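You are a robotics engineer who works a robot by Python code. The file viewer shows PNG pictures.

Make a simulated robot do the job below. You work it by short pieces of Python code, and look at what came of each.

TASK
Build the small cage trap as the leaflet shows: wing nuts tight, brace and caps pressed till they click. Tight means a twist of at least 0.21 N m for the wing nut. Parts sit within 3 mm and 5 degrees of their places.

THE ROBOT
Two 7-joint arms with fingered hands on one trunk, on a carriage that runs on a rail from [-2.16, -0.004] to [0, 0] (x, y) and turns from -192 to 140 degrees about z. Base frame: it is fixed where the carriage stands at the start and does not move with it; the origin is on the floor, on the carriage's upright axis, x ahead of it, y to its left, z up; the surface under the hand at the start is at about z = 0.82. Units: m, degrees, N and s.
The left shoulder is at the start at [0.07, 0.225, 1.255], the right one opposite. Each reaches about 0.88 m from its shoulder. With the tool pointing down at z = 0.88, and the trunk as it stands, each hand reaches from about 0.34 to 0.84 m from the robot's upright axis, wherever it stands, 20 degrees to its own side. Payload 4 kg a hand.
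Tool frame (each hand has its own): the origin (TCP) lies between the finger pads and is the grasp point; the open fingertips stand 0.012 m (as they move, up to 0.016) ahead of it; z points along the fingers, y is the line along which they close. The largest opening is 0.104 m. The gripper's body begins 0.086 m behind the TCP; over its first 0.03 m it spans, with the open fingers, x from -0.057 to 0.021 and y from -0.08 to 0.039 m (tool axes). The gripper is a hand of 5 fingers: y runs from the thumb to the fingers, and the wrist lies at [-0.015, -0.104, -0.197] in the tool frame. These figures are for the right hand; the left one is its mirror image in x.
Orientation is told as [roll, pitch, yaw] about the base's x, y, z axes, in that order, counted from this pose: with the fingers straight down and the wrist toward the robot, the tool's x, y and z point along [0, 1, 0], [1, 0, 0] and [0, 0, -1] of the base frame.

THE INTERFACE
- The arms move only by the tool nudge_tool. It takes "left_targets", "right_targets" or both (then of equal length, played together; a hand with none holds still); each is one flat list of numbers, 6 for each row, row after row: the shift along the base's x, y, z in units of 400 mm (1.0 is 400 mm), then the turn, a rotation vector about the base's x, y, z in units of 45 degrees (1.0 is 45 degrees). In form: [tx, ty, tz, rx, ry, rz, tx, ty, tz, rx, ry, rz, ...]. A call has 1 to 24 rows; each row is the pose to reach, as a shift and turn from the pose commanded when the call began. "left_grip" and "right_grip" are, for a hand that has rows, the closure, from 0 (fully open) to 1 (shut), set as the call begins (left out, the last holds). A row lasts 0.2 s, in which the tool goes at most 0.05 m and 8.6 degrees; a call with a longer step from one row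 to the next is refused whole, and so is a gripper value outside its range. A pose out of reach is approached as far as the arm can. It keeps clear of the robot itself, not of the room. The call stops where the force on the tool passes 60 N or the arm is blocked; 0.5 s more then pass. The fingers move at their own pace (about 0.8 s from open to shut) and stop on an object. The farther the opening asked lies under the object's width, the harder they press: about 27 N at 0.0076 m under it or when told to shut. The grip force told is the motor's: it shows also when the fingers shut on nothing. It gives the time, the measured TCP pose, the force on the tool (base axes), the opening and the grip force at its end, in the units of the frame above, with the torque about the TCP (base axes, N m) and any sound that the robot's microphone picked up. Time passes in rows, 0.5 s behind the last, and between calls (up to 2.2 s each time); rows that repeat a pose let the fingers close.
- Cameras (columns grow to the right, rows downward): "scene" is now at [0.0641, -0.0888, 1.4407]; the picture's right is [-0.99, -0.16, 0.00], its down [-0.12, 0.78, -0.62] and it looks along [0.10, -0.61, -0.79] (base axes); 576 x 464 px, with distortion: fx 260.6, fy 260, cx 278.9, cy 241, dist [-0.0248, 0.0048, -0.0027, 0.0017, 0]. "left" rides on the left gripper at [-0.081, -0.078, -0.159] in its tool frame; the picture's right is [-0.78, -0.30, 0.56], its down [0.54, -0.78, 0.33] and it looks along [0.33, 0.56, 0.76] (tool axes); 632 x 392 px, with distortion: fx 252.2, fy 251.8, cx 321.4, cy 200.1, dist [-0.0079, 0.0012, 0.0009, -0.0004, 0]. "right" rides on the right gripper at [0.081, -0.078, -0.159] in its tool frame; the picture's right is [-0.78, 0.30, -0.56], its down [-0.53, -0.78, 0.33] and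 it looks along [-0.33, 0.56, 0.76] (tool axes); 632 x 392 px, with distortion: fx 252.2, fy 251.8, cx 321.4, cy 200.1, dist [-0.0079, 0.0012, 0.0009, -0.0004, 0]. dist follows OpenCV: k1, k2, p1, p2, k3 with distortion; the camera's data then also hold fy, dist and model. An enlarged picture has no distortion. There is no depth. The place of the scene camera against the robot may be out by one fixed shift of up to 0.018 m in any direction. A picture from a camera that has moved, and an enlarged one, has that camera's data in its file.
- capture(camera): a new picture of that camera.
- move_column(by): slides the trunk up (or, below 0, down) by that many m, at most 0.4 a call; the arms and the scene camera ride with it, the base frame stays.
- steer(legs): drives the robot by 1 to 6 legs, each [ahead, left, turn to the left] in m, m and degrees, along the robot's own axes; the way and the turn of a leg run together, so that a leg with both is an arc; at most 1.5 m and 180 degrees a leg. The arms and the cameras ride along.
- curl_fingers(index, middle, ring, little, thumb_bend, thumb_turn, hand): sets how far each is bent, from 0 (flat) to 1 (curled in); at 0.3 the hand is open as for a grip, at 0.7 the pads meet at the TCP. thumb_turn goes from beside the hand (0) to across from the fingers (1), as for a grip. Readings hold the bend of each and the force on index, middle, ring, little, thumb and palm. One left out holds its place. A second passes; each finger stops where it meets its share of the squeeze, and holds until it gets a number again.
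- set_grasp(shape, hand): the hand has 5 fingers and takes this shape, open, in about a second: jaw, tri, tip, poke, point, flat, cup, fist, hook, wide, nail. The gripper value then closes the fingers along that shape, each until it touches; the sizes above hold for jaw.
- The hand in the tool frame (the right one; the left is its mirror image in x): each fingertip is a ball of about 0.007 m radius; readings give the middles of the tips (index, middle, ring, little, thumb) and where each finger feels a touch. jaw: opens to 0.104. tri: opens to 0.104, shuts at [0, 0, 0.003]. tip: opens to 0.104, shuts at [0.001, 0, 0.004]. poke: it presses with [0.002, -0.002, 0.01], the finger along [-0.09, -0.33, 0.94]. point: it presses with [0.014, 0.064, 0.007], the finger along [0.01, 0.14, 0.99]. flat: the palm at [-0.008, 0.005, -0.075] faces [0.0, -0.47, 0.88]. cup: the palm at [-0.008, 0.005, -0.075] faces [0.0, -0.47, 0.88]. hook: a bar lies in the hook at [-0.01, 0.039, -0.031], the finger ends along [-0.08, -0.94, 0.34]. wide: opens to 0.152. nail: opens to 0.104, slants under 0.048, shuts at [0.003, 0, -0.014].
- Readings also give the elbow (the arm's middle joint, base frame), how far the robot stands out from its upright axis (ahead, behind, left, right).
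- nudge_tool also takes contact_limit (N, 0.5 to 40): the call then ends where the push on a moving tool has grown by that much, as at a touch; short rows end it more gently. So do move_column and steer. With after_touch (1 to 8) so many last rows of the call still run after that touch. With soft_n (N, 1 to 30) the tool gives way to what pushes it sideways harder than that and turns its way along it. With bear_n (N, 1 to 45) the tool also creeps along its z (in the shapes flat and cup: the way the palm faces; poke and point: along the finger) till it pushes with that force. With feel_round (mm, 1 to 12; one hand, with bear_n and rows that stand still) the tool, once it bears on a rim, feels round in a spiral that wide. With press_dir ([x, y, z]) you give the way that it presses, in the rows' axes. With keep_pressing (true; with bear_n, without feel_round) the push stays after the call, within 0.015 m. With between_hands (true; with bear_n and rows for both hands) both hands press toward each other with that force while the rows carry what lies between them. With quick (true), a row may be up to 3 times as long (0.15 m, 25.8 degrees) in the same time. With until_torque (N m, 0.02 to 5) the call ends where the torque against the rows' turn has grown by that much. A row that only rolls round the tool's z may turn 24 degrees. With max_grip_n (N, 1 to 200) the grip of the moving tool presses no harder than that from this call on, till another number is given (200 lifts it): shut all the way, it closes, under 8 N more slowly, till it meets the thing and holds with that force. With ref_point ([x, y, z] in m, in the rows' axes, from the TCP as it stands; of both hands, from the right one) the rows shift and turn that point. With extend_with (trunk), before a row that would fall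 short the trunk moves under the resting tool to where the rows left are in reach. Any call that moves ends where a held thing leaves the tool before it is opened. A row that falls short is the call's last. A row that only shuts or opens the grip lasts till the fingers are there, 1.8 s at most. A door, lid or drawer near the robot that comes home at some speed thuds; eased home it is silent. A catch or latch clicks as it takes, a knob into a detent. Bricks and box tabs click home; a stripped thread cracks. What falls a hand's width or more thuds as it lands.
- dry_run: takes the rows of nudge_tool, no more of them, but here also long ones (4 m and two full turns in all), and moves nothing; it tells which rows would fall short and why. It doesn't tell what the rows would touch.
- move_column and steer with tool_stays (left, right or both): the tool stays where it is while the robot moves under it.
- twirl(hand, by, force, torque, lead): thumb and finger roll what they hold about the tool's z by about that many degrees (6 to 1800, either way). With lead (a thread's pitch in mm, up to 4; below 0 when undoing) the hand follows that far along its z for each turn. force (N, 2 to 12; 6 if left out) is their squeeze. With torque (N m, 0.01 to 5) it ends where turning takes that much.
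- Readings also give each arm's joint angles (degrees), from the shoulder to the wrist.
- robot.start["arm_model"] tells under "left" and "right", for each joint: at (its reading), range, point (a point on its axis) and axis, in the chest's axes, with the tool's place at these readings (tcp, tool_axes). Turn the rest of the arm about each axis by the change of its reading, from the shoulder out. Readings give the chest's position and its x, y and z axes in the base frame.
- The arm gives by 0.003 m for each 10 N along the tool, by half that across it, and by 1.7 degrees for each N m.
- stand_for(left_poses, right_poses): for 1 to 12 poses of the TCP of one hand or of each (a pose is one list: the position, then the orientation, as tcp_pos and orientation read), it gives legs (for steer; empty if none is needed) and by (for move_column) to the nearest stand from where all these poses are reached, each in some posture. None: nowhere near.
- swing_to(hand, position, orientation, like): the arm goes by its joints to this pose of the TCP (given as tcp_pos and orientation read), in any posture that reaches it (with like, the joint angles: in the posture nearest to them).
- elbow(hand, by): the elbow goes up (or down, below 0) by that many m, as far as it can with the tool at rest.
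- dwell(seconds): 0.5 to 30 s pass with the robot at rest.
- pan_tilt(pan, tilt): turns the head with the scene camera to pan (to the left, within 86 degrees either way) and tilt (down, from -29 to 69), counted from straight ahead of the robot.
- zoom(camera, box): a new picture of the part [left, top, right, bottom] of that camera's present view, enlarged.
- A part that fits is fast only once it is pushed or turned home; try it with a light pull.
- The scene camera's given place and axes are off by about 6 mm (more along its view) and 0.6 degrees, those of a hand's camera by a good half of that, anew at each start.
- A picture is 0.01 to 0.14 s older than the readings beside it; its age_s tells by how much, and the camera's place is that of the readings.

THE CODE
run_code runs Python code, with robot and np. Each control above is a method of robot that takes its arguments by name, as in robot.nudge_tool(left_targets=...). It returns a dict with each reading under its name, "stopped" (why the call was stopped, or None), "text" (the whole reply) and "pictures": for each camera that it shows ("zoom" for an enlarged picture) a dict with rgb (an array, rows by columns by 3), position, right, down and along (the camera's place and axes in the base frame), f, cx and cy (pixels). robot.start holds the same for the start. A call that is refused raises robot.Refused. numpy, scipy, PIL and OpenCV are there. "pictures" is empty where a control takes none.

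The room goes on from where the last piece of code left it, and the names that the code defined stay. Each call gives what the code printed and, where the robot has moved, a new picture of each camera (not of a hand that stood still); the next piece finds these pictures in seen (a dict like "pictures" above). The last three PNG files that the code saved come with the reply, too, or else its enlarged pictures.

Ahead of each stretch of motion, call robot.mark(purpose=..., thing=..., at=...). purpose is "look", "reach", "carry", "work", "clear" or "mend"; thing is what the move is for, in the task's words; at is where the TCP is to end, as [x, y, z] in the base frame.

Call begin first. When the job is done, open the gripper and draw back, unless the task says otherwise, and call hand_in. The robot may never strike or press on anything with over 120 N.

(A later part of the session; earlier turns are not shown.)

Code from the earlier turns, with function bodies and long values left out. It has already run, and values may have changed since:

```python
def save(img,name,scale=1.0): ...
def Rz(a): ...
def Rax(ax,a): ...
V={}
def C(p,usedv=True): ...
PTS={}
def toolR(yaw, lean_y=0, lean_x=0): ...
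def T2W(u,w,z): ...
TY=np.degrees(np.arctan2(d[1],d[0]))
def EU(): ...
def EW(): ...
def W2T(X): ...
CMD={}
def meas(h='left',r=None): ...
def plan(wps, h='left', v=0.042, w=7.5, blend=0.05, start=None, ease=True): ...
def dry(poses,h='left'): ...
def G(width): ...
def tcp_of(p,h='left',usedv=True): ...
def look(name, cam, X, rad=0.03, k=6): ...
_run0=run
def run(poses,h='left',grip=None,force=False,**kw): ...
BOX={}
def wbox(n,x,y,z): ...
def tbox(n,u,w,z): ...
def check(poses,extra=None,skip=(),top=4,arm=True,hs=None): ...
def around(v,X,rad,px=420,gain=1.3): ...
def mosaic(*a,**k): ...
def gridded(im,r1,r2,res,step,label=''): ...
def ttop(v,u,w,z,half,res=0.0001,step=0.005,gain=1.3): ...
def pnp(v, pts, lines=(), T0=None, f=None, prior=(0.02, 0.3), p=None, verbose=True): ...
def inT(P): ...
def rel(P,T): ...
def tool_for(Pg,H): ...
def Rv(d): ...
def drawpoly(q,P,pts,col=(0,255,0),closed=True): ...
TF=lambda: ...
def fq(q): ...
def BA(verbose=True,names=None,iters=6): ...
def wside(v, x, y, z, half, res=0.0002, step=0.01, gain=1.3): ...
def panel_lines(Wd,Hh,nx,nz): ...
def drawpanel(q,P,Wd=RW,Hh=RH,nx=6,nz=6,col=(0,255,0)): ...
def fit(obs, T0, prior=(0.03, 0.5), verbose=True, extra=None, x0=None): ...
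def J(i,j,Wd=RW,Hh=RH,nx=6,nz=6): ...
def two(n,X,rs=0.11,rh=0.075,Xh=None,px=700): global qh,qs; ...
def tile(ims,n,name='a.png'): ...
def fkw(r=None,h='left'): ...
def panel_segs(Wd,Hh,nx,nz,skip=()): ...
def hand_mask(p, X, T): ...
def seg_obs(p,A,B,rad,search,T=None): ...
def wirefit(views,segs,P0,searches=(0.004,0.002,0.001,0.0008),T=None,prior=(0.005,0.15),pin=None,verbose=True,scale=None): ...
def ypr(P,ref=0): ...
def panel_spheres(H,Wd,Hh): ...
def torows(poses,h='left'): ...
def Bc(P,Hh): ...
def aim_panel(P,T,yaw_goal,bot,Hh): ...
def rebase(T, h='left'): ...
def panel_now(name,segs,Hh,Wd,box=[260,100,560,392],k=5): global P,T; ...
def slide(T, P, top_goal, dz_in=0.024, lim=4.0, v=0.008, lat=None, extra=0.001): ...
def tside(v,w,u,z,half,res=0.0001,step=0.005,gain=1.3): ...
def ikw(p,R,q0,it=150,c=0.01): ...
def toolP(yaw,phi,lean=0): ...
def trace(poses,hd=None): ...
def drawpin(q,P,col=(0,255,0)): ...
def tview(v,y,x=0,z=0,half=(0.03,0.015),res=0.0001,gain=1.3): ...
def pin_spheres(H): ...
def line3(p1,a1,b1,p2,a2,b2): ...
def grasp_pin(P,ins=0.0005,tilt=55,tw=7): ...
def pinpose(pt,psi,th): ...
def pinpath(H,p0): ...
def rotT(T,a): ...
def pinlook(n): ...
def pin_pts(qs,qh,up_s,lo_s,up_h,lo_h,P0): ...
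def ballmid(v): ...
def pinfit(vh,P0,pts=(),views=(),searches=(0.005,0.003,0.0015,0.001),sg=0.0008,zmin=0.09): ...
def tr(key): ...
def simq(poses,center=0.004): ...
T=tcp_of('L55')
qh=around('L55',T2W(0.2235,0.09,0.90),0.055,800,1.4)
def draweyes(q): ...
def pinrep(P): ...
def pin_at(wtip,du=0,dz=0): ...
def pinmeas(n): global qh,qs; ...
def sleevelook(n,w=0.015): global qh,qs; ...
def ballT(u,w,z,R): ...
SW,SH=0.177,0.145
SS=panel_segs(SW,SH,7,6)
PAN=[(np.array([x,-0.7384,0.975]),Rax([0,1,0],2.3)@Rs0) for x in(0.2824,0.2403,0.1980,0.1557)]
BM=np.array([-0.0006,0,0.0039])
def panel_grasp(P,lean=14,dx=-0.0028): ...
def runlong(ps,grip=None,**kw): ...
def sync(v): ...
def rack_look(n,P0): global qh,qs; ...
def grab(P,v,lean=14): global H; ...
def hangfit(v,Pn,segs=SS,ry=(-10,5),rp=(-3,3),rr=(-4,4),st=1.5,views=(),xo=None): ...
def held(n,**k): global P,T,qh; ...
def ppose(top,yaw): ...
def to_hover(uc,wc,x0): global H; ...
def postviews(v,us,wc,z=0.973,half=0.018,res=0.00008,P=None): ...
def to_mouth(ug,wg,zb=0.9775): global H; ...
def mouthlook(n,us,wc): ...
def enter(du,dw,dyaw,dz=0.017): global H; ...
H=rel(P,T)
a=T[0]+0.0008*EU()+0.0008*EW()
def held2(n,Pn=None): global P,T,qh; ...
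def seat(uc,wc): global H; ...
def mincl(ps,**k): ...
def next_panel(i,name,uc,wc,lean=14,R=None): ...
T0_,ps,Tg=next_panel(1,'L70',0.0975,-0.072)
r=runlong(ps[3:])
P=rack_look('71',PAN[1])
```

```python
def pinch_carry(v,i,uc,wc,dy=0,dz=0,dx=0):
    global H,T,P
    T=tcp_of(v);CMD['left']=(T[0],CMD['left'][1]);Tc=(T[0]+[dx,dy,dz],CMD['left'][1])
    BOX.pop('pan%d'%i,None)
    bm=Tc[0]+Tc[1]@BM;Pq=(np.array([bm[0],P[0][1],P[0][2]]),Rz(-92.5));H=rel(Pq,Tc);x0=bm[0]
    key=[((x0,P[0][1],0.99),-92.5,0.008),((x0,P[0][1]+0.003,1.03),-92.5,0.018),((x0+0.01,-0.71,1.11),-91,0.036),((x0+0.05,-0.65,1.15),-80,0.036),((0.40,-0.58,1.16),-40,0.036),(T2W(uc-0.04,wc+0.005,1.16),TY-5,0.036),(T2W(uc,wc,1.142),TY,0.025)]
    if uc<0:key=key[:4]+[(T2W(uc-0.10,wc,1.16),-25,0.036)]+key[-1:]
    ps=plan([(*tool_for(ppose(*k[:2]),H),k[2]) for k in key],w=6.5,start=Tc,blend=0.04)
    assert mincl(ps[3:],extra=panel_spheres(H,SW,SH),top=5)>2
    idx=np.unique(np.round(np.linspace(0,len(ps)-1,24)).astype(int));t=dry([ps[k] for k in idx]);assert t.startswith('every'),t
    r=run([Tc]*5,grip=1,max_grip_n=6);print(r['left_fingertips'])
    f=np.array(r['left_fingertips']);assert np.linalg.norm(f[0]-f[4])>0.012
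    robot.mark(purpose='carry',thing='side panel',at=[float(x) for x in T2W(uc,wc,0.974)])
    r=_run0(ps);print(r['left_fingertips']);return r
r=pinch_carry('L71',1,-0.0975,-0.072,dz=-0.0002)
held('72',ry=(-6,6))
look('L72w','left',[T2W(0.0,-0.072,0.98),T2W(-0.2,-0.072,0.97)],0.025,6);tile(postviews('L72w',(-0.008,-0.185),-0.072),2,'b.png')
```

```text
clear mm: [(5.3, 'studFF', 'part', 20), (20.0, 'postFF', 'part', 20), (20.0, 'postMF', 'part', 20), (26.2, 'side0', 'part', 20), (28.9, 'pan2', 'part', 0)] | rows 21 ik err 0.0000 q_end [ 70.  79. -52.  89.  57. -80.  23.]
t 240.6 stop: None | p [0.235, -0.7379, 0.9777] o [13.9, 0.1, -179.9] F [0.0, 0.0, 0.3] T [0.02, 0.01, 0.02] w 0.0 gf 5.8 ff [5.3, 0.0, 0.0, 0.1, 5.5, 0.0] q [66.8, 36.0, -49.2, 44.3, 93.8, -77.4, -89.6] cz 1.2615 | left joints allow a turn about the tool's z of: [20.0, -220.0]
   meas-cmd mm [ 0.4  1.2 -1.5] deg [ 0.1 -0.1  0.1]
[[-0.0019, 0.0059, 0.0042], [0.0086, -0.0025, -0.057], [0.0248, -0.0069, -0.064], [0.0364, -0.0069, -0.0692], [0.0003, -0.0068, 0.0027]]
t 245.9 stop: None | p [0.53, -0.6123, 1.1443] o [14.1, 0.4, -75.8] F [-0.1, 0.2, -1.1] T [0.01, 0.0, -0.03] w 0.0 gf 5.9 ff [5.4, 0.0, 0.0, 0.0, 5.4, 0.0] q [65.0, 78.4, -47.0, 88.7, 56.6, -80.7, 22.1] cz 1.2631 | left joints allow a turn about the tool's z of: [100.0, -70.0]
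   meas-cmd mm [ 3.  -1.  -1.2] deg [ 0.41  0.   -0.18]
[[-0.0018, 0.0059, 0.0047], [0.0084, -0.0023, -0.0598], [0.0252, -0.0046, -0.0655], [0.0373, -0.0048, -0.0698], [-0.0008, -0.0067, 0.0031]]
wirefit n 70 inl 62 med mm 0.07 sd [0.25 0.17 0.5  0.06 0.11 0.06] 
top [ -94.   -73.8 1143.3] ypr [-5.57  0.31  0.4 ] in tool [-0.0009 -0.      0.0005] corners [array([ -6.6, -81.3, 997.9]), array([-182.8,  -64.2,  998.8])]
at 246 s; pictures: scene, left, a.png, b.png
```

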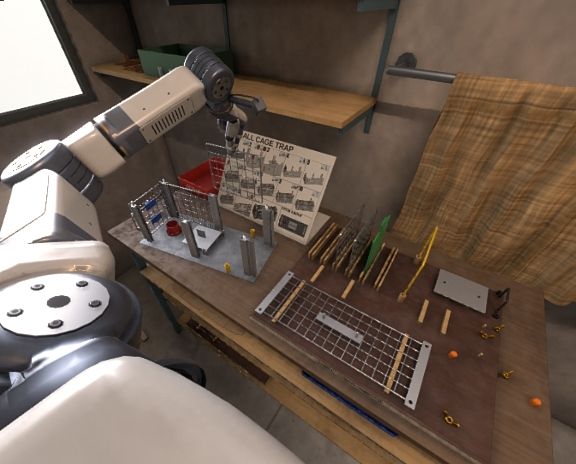

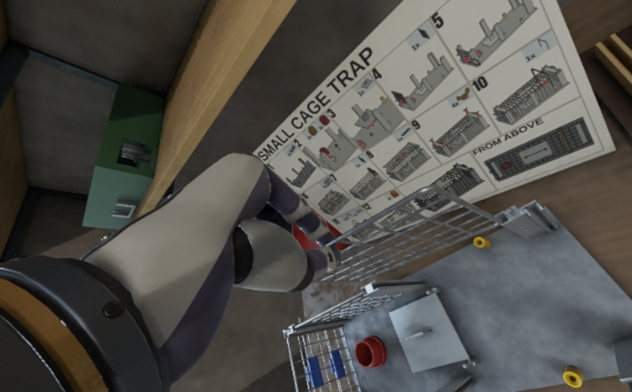

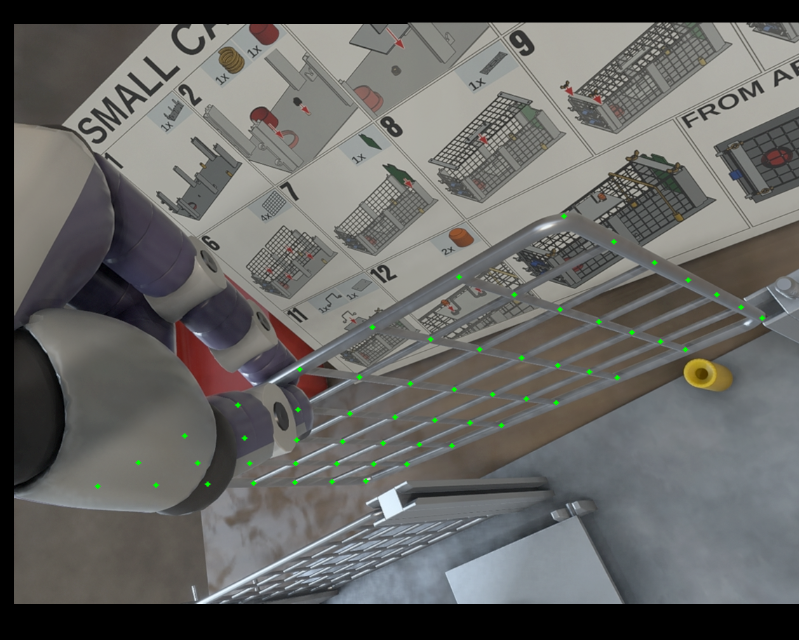

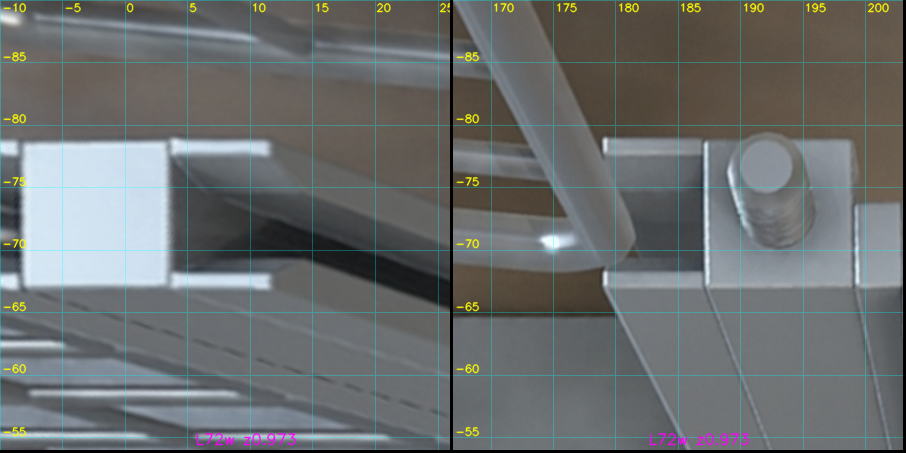

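```python
r=to_mouth(-0.09535,-0.0729)
mouthlook('73',(-0.008,-0.185),-0.072)
```

```text
t 247.4 stop: None | p [0.5274, -0.6125, 1.1233] o [14.6, 0.4, -70.3] F [-0.1, 0.2, -1.2] T [0.01, 0.0, 0.04] w 0.0 gf 6.0 ff [5.4, 0.0, 0.0, 0.1, 5.3, 0.0] q [63.4, 77.2, -48.1, 89.6, 52.6, -82.2, 29.2] cz 1.2631 | left joints allow a turn about the tool's z of: [100.0, -60.0]
   meas-cmd mm [-2.9 -0.   0. ] deg [ 0.25 -0.07 -0.03]
wirefit n 70 inl 63 med mm 0.09 sd [0.28 0.15 0.49 0.05 0.12 0.06] 
top [ -98.5  -73.9 1124. ] ypr [0.63 0.56 0.12] in tool [-0.0008  0.0001  0.0006] corners [array([-11.5, -72.6, 978.1]), array([-188.4,  -74.6,  979.8])]
at 247 s; pictures: scene, left, a.png
```

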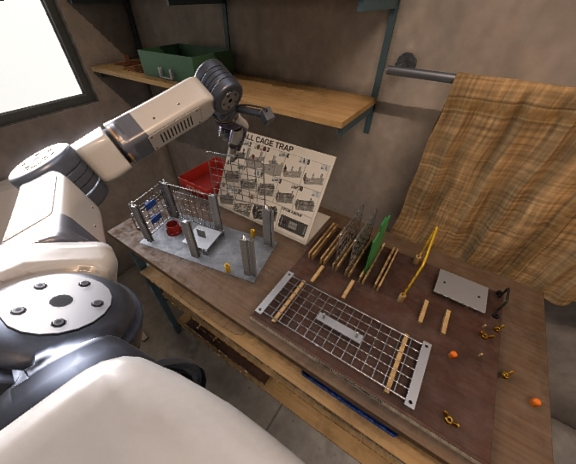

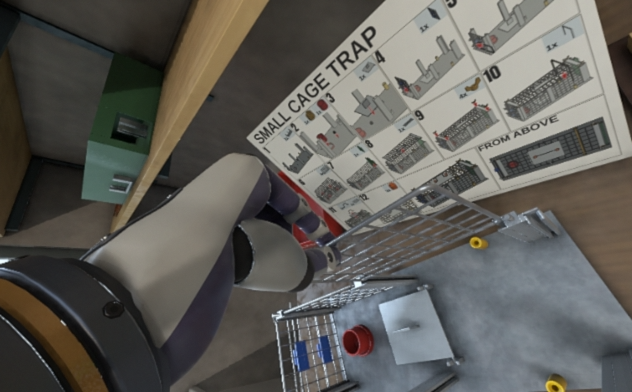

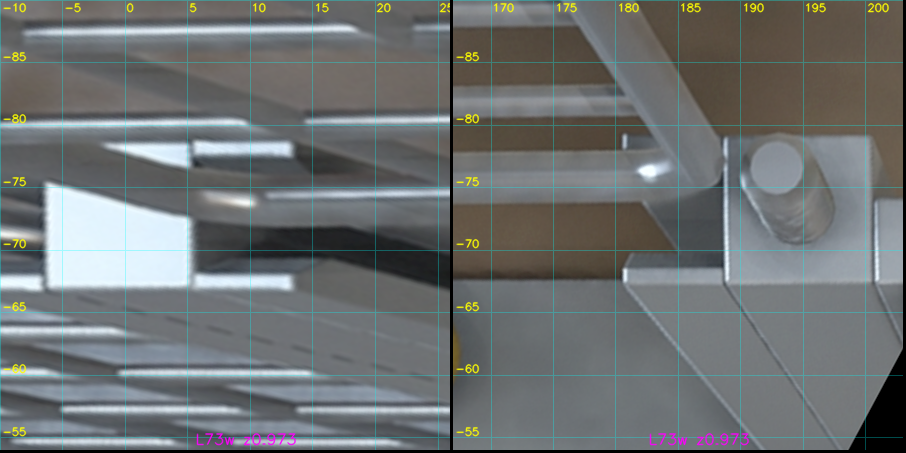

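```python
def enter_seat(ug,wg,yaw0,uc,wc):
    # ug, wg, yaw0: the slots as this view shows them
    global H
    H=rel(P,T);CMD['left']=(T[0],CMD['left'][1]);y,p_,r_=ypr(P,TY)
    Rg=Rz(TY+yaw0)@Rax([1,0,0],r_);zb=(P[0]+P[1]@[0,0,-SH])[2]
    a=tool_for((T2W(ug,wg,zb-0.0005)-Rg@np.array([0,0,-SH]),Rg),H)
    e=T2W(ug,wg,0.970+np.clip(T[0][2]-fkw()[0][2],-0.001,0.001))-a[1]@H[0]-[0,0,0.001]
    ps=[a,(a[0]-[0,0,0.001],a[1])]
    ps+=plan([(a[0]-[0,0,0.018],a[1],0.004),(e+[0,0,0.10],None,0.008),(e+[0,0,0.008],None,0.01),(e,None,0.005)],start=ps[-1],blend=0.003,ease=False)
    r=runlong(ps,contact_limit=4);print(r['left_fingertips']);return r
r=enter_seat(-0.097,-0.0730,0.15,-0.0975,-0.072);held2('74')
```

```text
t 254.6 stop: None | p [0.5294, -0.6103, 0.9692] o [14.9, 0.5, -70.8] F [-0.7, 0.4, -1.5] T [-0.02, 0.01, 0.0] w 0.0 gf 6.0 ff [4.5, 0.0, 0.0, 0.1, 4.4, 0.1] q [51.1, 77.6, -59.5, 88.3, 46.9, -62.2, 41.8] cz 1.2611 | left joints allow a turn about the tool's z of: [100.0, -130.0]
   meas-cmd mm [ 1.1  1.6 -1.2] deg [ 0.23  0.23 -0.07]
[[-0.0021, 0.0038, 0.0033], [0.0084, -0.0023, -0.0598], [0.0252, -0.0046, -0.0655], [0.0373, -0.0048, -0.0698], [-0.0005, -0.0052, 0.003]]
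wirefit n 65 inl 54 med mm 0.09 sd [0.41 0.19 0.65 0.06 0.14 0.07] 
top [-96.2 -72.1 971.1] ypr [0.48 0.12 0.24] in tool [ 0.0001  0.0008 -0.0021] corners [array([ -8.1, -70.7, 825.9]), array([-185. ,  -72.2,  826.3])] dz fk [0.2 0.1 1.5]
at 255 s; pictures: scene, left, a.png
```

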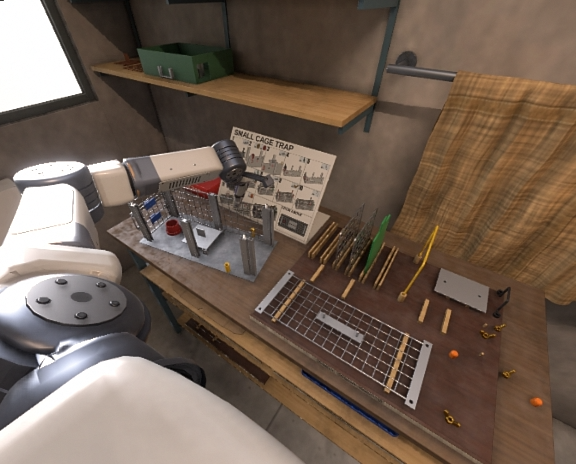

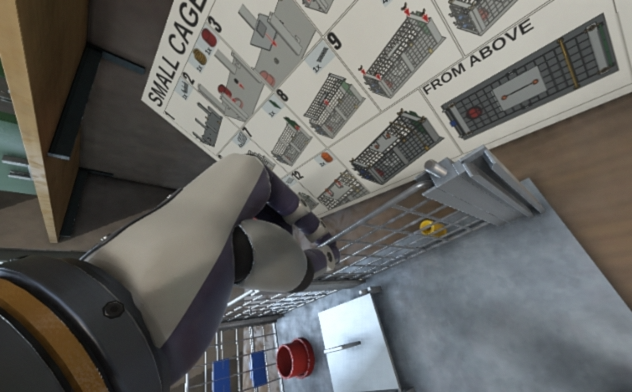

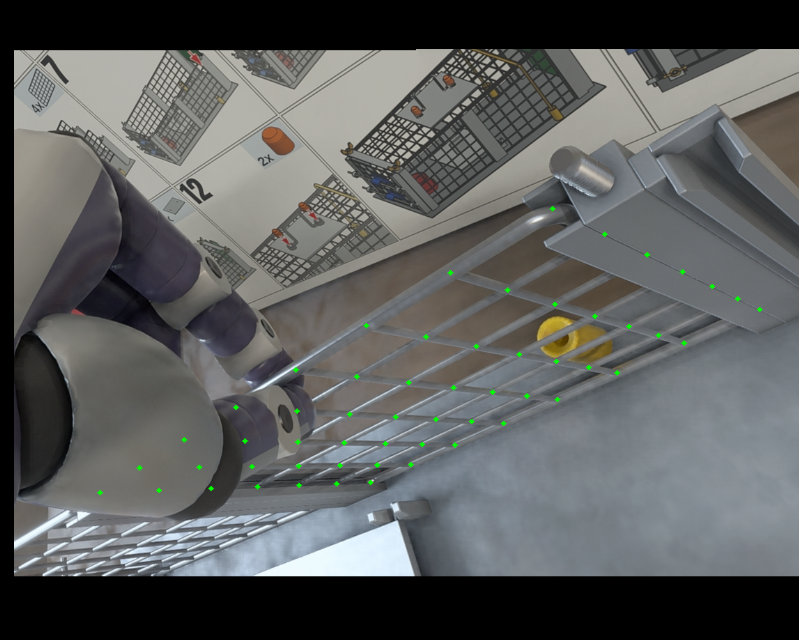

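```python
tbox('side1',(-0.189,-0.006),(-0.074,-0.070),(0.823,0.972))
T0_,ps,Tg=next_panel(2,'L74',0,0)
r=run([T0_,T0_]+ps[:3],grip=G(0.02))
robot.mark(purpose='reach',thing='side panel',at=[float(x) for x in Tg[0]])
r=runlong(ps[3:])
P=rack_look('75',PAN[2]);print('wire in tool',rel(P,tcp_of('L75'))[0])
look('S75t','scene',[T2W(0.2,-0.072,0.97),T2W(-0.2,-0.072,0.97),T2W(-0.2,-0.072,0.82),T2W(0.2,0,0.82)],0.02,6);save(V['S75t']['rgb'],'b.png')
for uc in(0.0975,-0.0975):
    Pq=wirefit(['S75t'],SS,(T2W(uc,-0.072,0.970),Rz(TY)),searches=(0.002,0.001,0.0008),prior=(0.001,0.005));print(np.array(W2T(Pq[0]))*1000,ypr(Pq,TY))
```

```text
clear mm: [(12.6, 'pan3', 'idip', 19), (36.0, 'side1', 'itip', 0), (37.7, 'doortab', 'ipip', 19), (42.3, 'studFF', 'itip', 3), (46.4, 'door', 'ipip', 19)] | rows 20 ik err 0.0000 q_end [ 68.  35. -55.  48.  96. -73. -85.]
t 257.0 stop: None | p [0.5162, -0.6124, 1.0178] o [15.1, 0.4, -74.4] F [0.1, -0.8, 0.2] T [0.01, -0.01, 0.01] w 0.0222 gf 0.0 ff [0.0, 0.1, 0.1, 0.1, 0.0, 0.0] q [54.7, 79.1, -56.5, 91.4, 50.5, -66.5, 35.7] cz 1.2611 | left joints allow a turn about the tool's z of: [110.0, -140.0]
   meas-cmd mm [-0.9  0.2 -0.5] deg [ 0.21 -0.08  0.1 ]
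t 261.1 stop: None | p [0.1928, -0.7396, 0.9776] o [14.2, 0.3, -180.1] F [0.5, 0.2, 0.4] T [-0.02, -0.01, 0.02] w 0.0222 gf 0.0 ff [0.0, 0.0, 0.0, 0.1, 0.0, 0.0] q [67.5, 34.7, -53.9, 48.5, 95.0, -73.4, -84.5] cz 1.2601 | left joints allow a turn about the tool's z of: [20.0, -220.0]
   meas-cmd mm [-2.4 -1.6 -0.7] deg [-0.2 -0.3 -0.1]
wirefit n 75 inl 73 med mm 0.08 sd [0.17 0.17 0.4  0.09 0.06 0.06] 
top [ 0.1992 -0.7394  0.9756] ypr [ 0.06 -0.12 -2.44] tcp [ 0.1938 -0.7393  0.9773] [ 0.1925 -0.7399  0.9772] [ 0.1928 -0.7396  0.9776]
wire in tool [-0.0004 -0.0054  0.0018]
wirefit n 40 inl 26 med mm 0.2 sd [0.74 0.49 0.53 0.15 0.19 0.2 ] 
[ 97.8747 -71.6069 969.9038] [ 0.03 -0.12 -0.11]
wirefit n 50 inl 33 med mm 0.16 sd [0.5  0.57 0.59 0.1  0.11 0.15] 
[-97.3226 -71.6457 969.9117] [0.19 0.04 0.01]
at 261 s; pictures: scene, left, a.png, b.png
```

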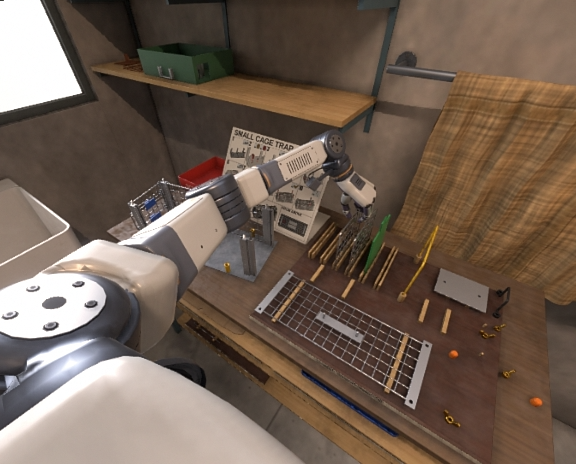

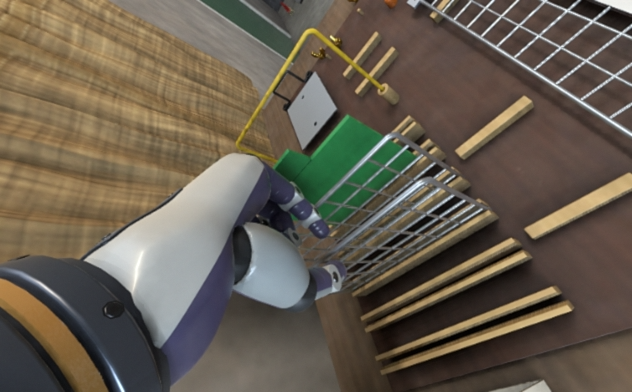

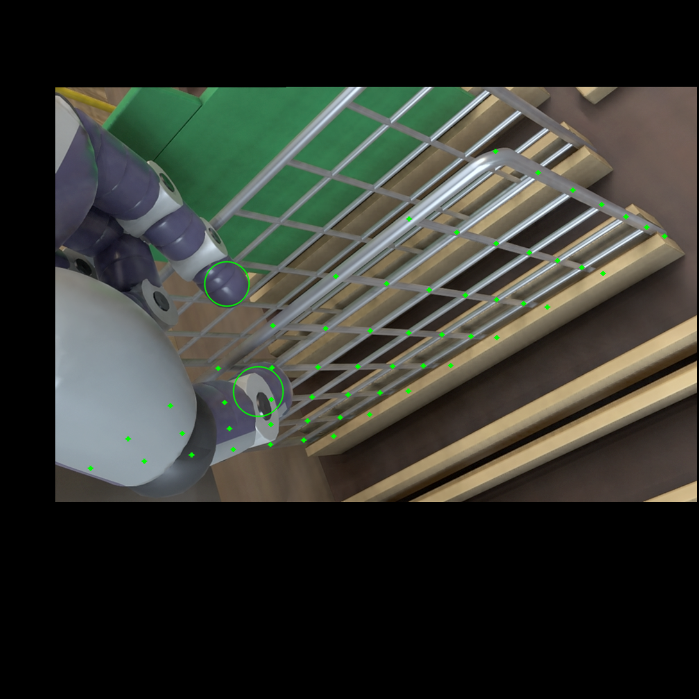

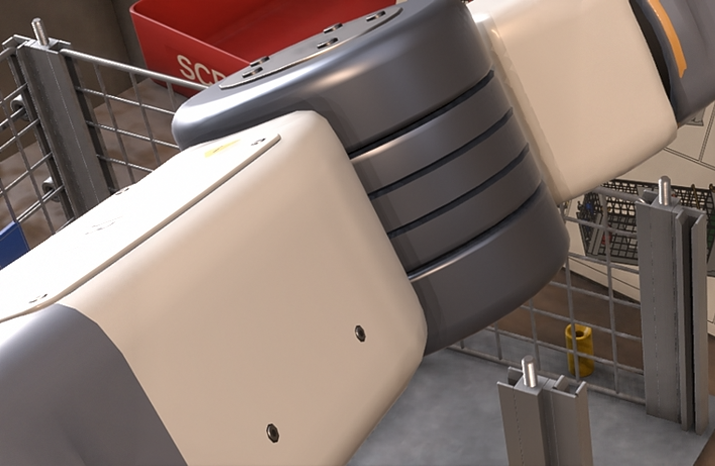

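```python
r=pinch_carry('L75',2,0.0975,0.072,dz=0.0013)
held('76',ry=(-7.5,6))
look('L76w','left',[T2W(0.0,0.072,0.98),T2W(0.2,0.072,0.97)],0.025,6);tile(postviews('L76w',(0.185,0.008),0.072),2,'b.png')
```

```text
clear mm: [(5.4, 'studRN', 'part', 22), (20.0, 'postMN', 'part', 22), (20.0, 'postRN', 'part', 22), (20.9, 'studFF', 'part', 11), (22.0, 'studFN', 'part', 14)] | rows 23 ik err 0.0000 q_end [ 64. 115. -64.  92.  86. -56.   1.]
t 262.8 stop: None | p [0.1937, -0.7384, 0.9783] o [14.2, 0.3, -180.1] F [-0.4, 0.4, -0.7] T [-0.01, -0.03, -0.01] w 0.0021 gf 6.3 ff [5.6, 0.1, 0.0, 0.0, 5.3, 0.0] q [67.5, 34.9, -53.8, 48.6, 95.0, -73.6, -84.4] cz 1.2601 | left joints allow a turn about the tool's z of: [30.0, -220.0]
   meas-cmd mm [-0.1  0.9 -0.3] deg [-0.2 -0.3 -0.1]
[[-0.001, 0.0064, 0.0031], [0.0086, -0.0039, -0.0515], [0.0254, -0.0069, -0.0585], [0.0366, -0.008, -0.0651], [0.0001, -0.0076, 0.0021]]
t 268.3 stop: None | p [0.667, -0.4315, 1.1564] o [14.1, 0.0, -78.7] F [0.0, 0.0, -2.6] T [-0.03, 0.0, 0.01] w 0.0011 gf 5.9 ff [5.3, 0.0, 0.0, 0.0, 5.1, 0.0] q [66.6, 115.3, -63.1, 95.8, 85.5, -57.8, 0.9] cz 1.2639 | left joints allow a turn about the tool's z of: [80.0, -90.0]
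   meas-cmd mm [ 4.4  0.9 -0.1] deg [ 0.02 -0.1   0.12]
t 269.2 stop: None | p [0.6904, -0.4285, 1.1452] o [14.2, 0.1, -75.6] F [0.0, -0.1, -1.2] T [-0.01, 0.0, -0.01] w 0.0011 gf 6.1 ff [5.2, 0.1, 0.1, 0.1, 5.0, 0.1] q [65.9, 114.6, -64.7, 92.4, 84.8, -56.2, 1.4] cz 1.2639 | left joints allow a turn about the tool's z of: [80.0, -100.0]
   meas-cmd mm [2.2 1.7 0.1] deg [ 0.15 -0.17  0.02]
[[-0.0005, 0.0052, 0.004], [0.0084, -0.002, -0.0572], [0.0258, -0.003, -0.0658], [0.0376, -0.0044, -0.0709], [-0.0001, -0.0082, 0.0027]]
wirefit n 74 inl 62 med mm 0.07 sd [0.24 0.16 0.47 0.06 0.11 0.06] 
top [  99.2   73.5 1142.8] ypr [ 0.02  0.9  -1.27] in tool [-0.0007 -0.001   0.0028] corners [array([185.4,  70.3, 996.5]), array([  8.5,  70.2, 999.3])]
at 269 s; pictures: scene, left, a.png, b.png
```

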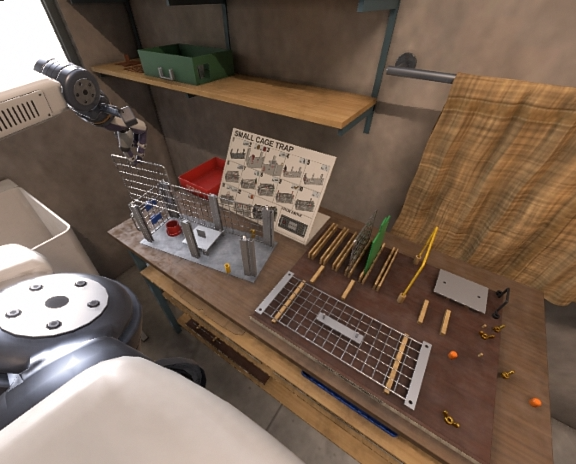

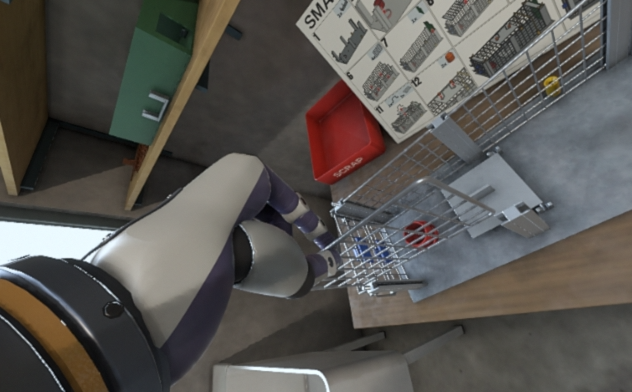

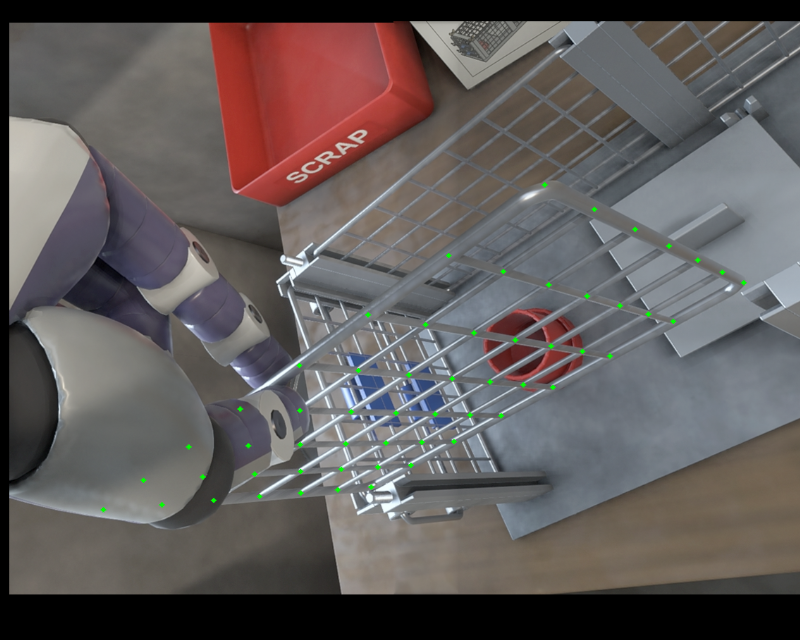

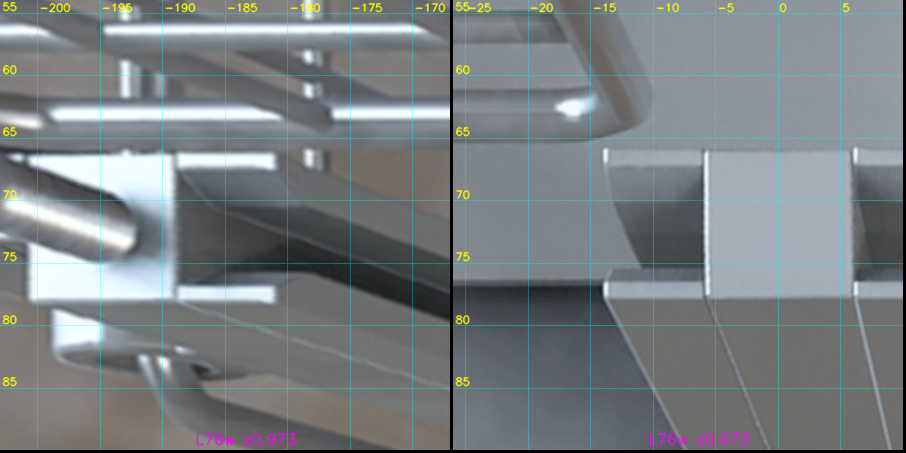

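```python
def to_mouth(ug,wg,zb=0.9775,k=0.8):
    global H
    H=rel(P,T);res=(T[0]+fkw()[0]+meas()[0])/3-CMD['left'][0];print('residual',res*1000)
    CMD['left']=(T[0]-k*res,CMD['left'][1]);y,p_,r_=ypr(P,TY)
    Rg=Rz(TY)@Rax([1,0,0],r_);bot=T2W(ug,wg,zb)
    Tg=tool_for((bot-Rg@np.array([0,0,-SH]),Rg),H)
    return run(plan([(Tg[0]+[0,0,0.010],Tg[1],0.008),(Tg[0],Tg[1],0.006)],blend=0.004,w=2))
r=to_mouth(0.0974,0.072)
mouthlook('77',(0.185,0.008),0.072)
```

```text
residual [1.9271 1.3639 0.6184]
t 270.5 stop: None | p [0.6893, -0.4256, 1.128] o [15.2, 0.4, -75.6] F [0.9, 0.3, -1.0] T [-0.04, -0.01, 0.01] w 0.0011 gf 6.0 ff [5.3, 0.1, 0.0, 0.0, 5.0, 0.0] q [65.3, 115.2, -67.8, 93.9, 83.1, -53.1, 3.1] cz 1.2639 | left joints allow a turn about the tool's z of: [90.0, -100.0]
   meas-cmd mm [1.7 2.5 2.7] deg [ 0.36 -0.07  0.06]
wirefit n 75 inl 70 med mm 0.07 sd [0.23 0.15 0.43 0.05 0.11 0.05] 
top [  98.7   76.9 1123. ] ypr [-0.21  0.54 -1.49] in tool [-0.0006 -0.0007  0.0033] corners [array([185.8,  72.8, 977.2]), array([  8.8,  73.5, 978.8])]
at 270 s; pictures: scene, left, a.png
```

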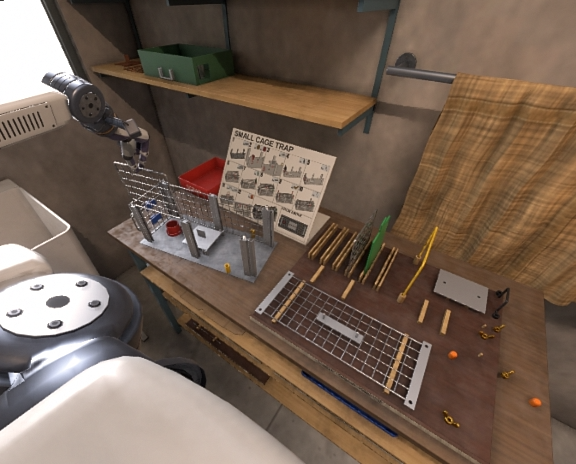

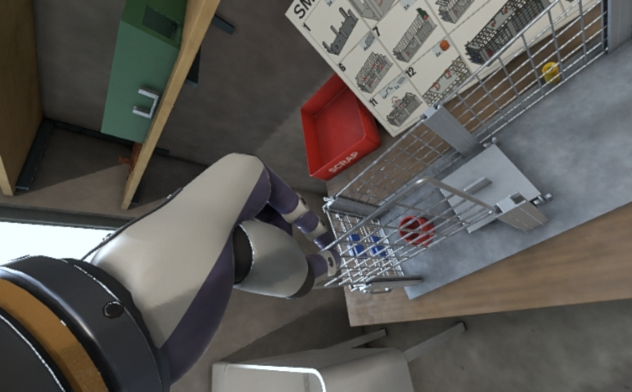

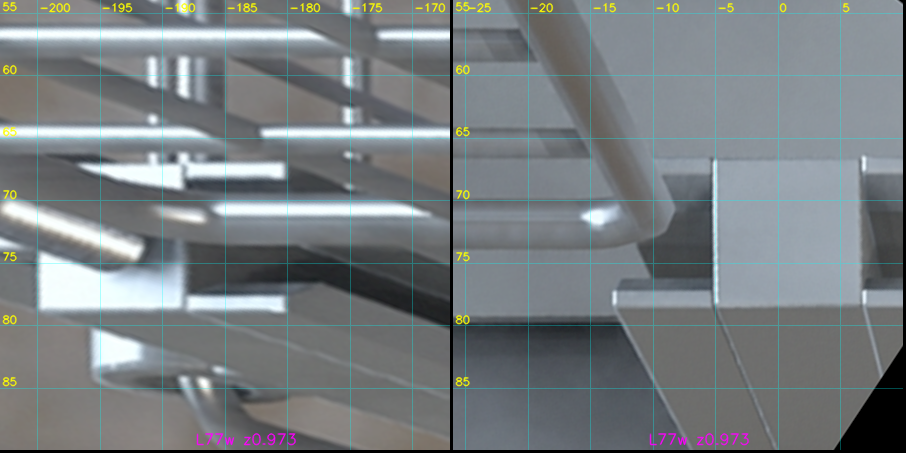

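```python
r=enter_seat(0.0967,0.07275,0.1,0,0);held2('78')
```

```text
t 277.7 stop: None | p [0.6866, -0.431, 0.9712] o [15.5, 0.6, -75.1] F [-0.6, 0.3, -0.7] T [0.01, -0.02, -0.01] w 0.0 gf 5.9 ff [5.3, 0.0, 0.1, 0.0, 5.2, 0.1] q [60.6, 108.7, -88.3, 92.5, 68.5, -30.5, 20.6] cz 1.2624 | left joints allow a turn about the tool's z of: [0.0, -170.0]
   meas-cmd mm [-0.5 -0.6 -0.8] deg [0.19 0.2  0.2 ]
[[-0.0005, 0.0052, 0.004], [0.0084, -0.002, -0.0572], [0.0258, -0.003, -0.0658], [0.0376, -0.0044, -0.0709], [0.0005, -0.0075, 0.0028]]
wirefit n 74 inl 61 med mm 0.06 sd [0.34 0.2  0.57 0.07 0.11 0.06] 
top [ 96.1  72.  970.6] ypr [ 0.26  0.15 -0.03] in tool [-0.     -0.0004  0.0015] corners [array([184.3,  72.3, 825.4]), array([  7.3,  71.5, 825.9])] dz fk [0.2 1.3 0.1]
at 278 s; pictures: scene, left, a.png
```

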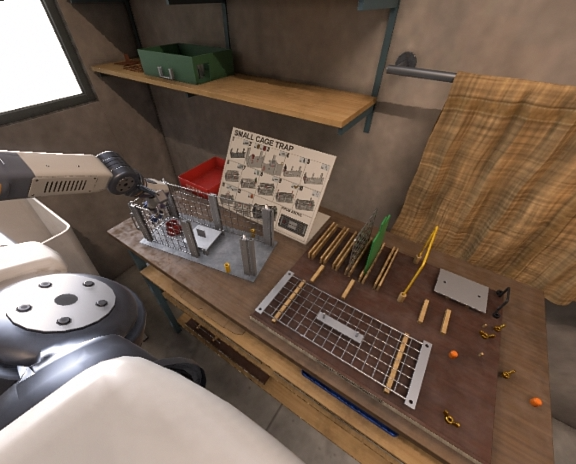

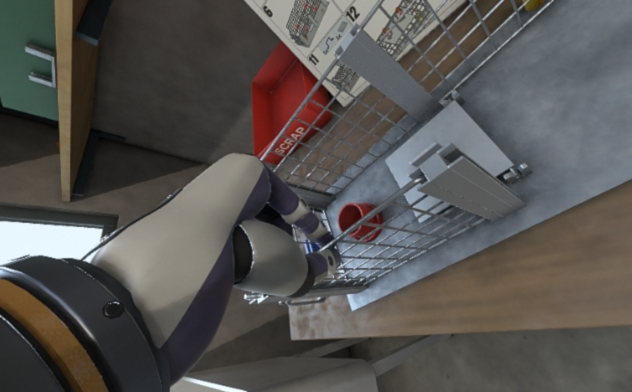

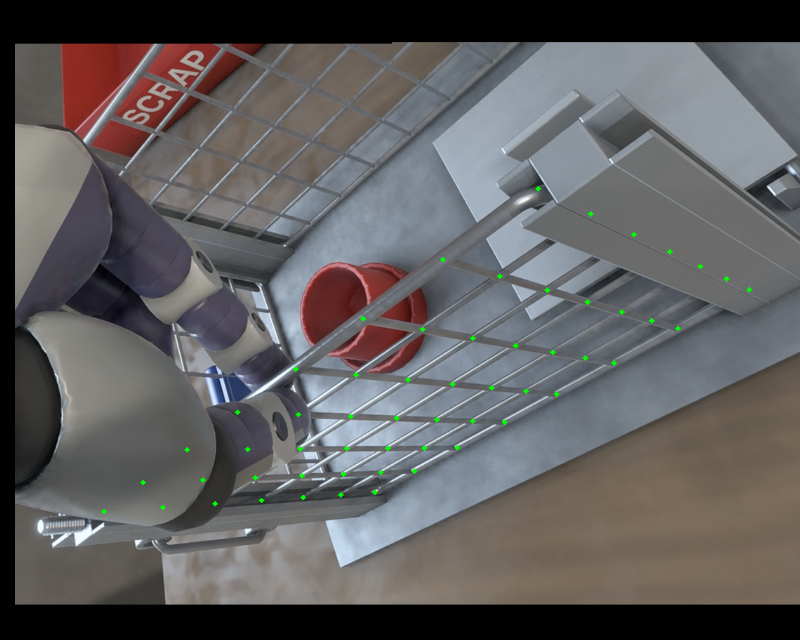

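```python
print(BOX['door'],BOX['doortab'],{k:PTS[k] for k in('dr','drn','dt1','dt2')})
qa=around('S62',np.array([0.11,-0.737,0.92]),0.12,900,1.3);qb=around('L2',np.array([0.11,-0.737,0.92]),0.13,900,1.3)
tile([qa['rgb'],qb['rgb']],2,'a.png')
```

```text
(array([ 0.1105, -0.7365,  0.905 ]), array([0.0035, 0.0695, 0.075 ]), array([[1., 0., 0.],
       [0., 1., 0.],
       [0., 0., 1.]])) (array([ 0.1105, -0.7355,  0.992 ]), array([0.0035, 0.0205, 0.012 ]), array([[1., 0., 0.],
       [0., 1., 0.],
       [0., 0., 1.]])) {'dr': array([ 0.1119, -0.8068,  0.9767]), 'drn': array([ 0.1114, -0.669 ,  0.9771]), 'dt1': array([ 0.1128, -0.7194,  1.0015]), 'dt2': array([ 0.1133, -0.7583,  1.0015])}
at 278 s; pictures: a.png
```

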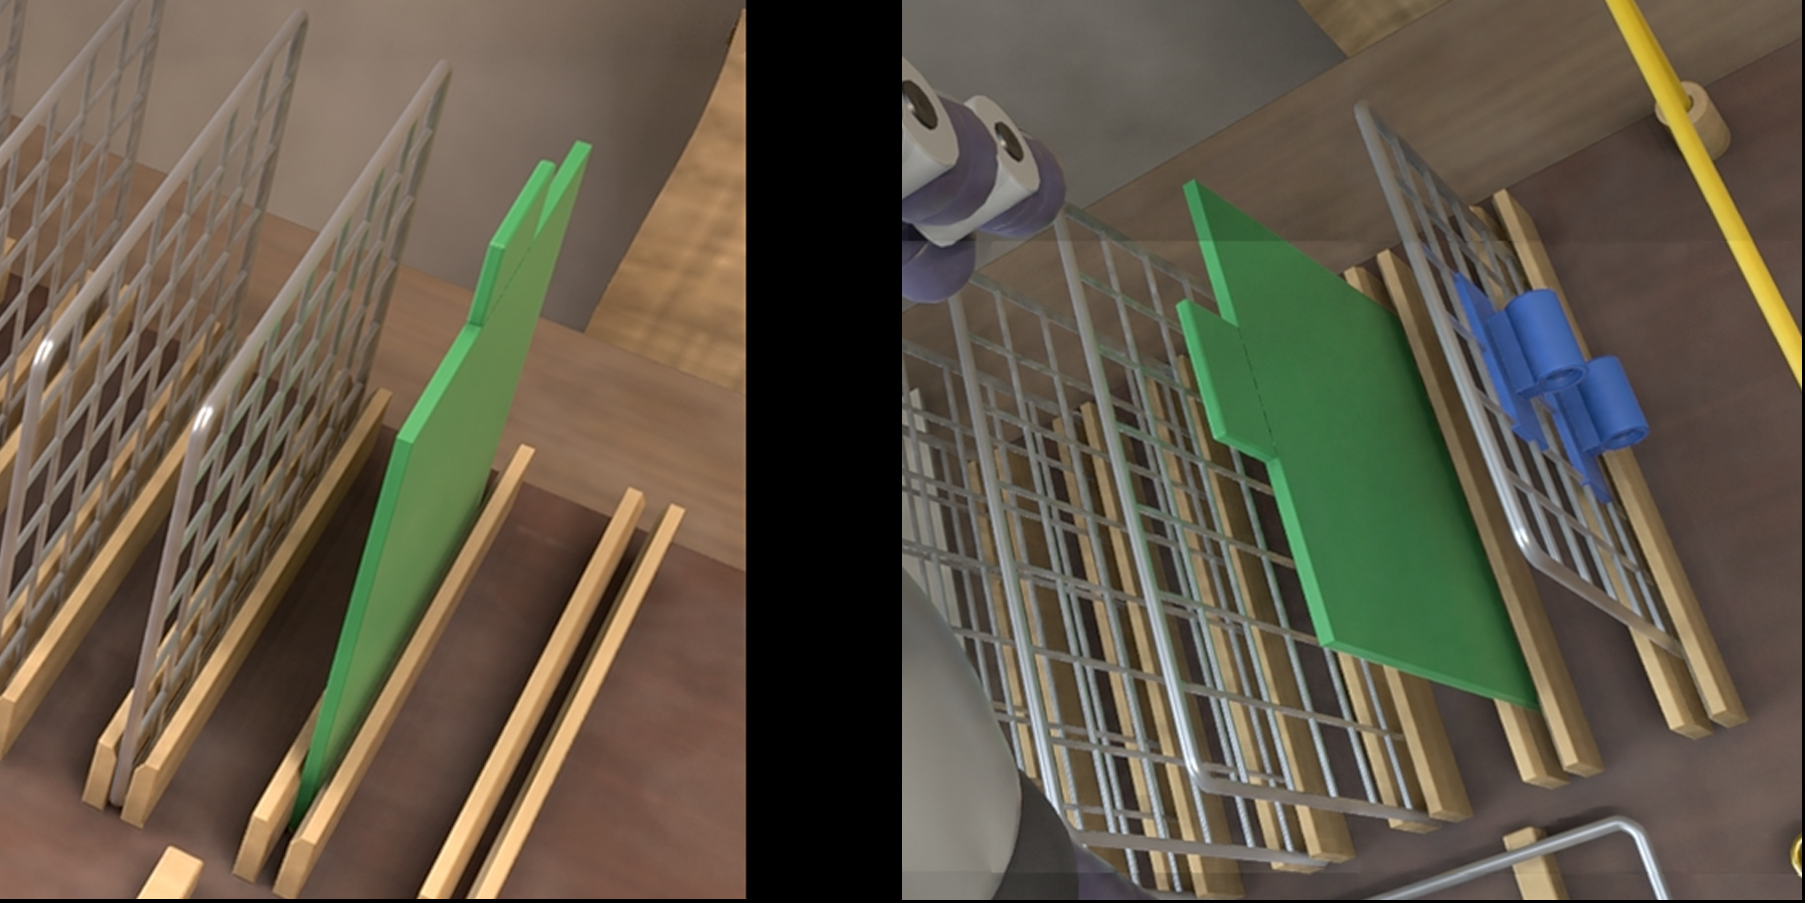

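```python
tbox('side2',(0.006,0.189),(0.070,0.074),(0.823,0.972))
wbox('doortab',(0.110,0.116),(-0.759,-0.718),(0.977,1.002));wbox('door',(0.105,0.1145),(-0.807,-0.668),(0.828,0.9775))
T0_,ps,Tg=next_panel(3,'L78',0,0,R=toolR(-180,14,-12))
print(dry([ps[i] for i in np.unique(np.round(np.linspace(0,len(ps)-1,24)).astype(int))]).split('\n')[0])
```

```text
clear mm: [(8.6, 'doortab', 'ipip', 20), (18.4, 'door', 'idip', 20), (36.9, 'side2', 'ttip', 0), (47.2, 'postMN', 'ttip', 2), (48.9, 'shelf', 'wrist', 18)] | rows 21 ik err 0.0000 q_end [ 67.  32. -54.  43. 108. -72. -93.]
every row is in reach
at 278 s; pictures: scene
```

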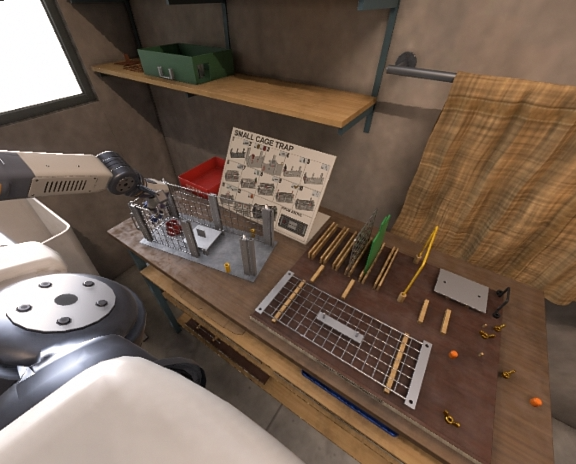

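```python
ps=[(p+np.array([0.0015,0,0.0005])*min(1,k/10),R) for k,(p,R) in enumerate(ps)]
r=run([T0_,T0_]+ps[:3],grip=G(0.018))
robot.mark(purpose='reach',thing='side panel',at=[float(x) for x in Tg[0]])
r=runlong(ps[3:])
P=rack_look('79',PAN[3]);print('wire in tool',rel(P,tcp_of('L79'))[0],r['left_fingertips'])
```

```text
t 280.0 stop: None | p [0.6752, -0.4384, 1.0189] o [15.8, 0.6, -77.8] F [0.6, 0.3, 0.2] T [0.02, 0.0, 0.0] w 0.0211 gf 0.2 ff [0.0, 0.0, 0.0, 0.0, 0.1, 0.0] q [61.0, 111.6, -80.9, 95.8, 74.3, -36.7, 13.1] cz 1.2624 | left joints allow a turn about the tool's z of: [160.0, -170.0]
   meas-cmd mm [ 2.  -1.3 -0.5] deg [ 0.27 -0.19  0.07]
t 284.3 stop: None | p [0.1572, -0.7395, 0.9786] o [14.3, -11.4, 177.1] F [0.0, -0.3, -0.1] T [-0.01, 0.0, -0.01] w 0.021 gf 0.0 ff [0.0, 0.0, 0.1, 0.1, 0.2, 0.0] q [67.8, 32.9, -57.1, 42.7, 110.6, -71.4, -92.9] cz 1.2626 | left joints allow a turn about the tool's z of: [20.0, -50.0]
   meas-cmd mm [ 2.  -1.4 -0.1] deg [-0.01 -0.24  0.04]
wirefit n 78 inl 66 med mm 0.06 sd [0.22 0.13 0.27 0.08 0.08 0.06] 
top [ 0.1563 -0.7365  0.9764] ypr [ 0.12  0.01 -2.72] tcp [ 0.1565 -0.7366  0.979 ] [ 0.1571 -0.7383  0.9791] [ 0.1572 -0.7395  0.9786]
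wire in tool [-0.0007 -0.0004  0.0025] [[0.0002, 0.0166, 0.0041], [0.0082, -0.0037, -0.048], [0.0251, -0.0075, -0.0555], [0.036, -0.0078, -0.0617], [-0.0003, -0.0168, 0.0036]]
at 284 s; pictures: scene, left, a.png
```

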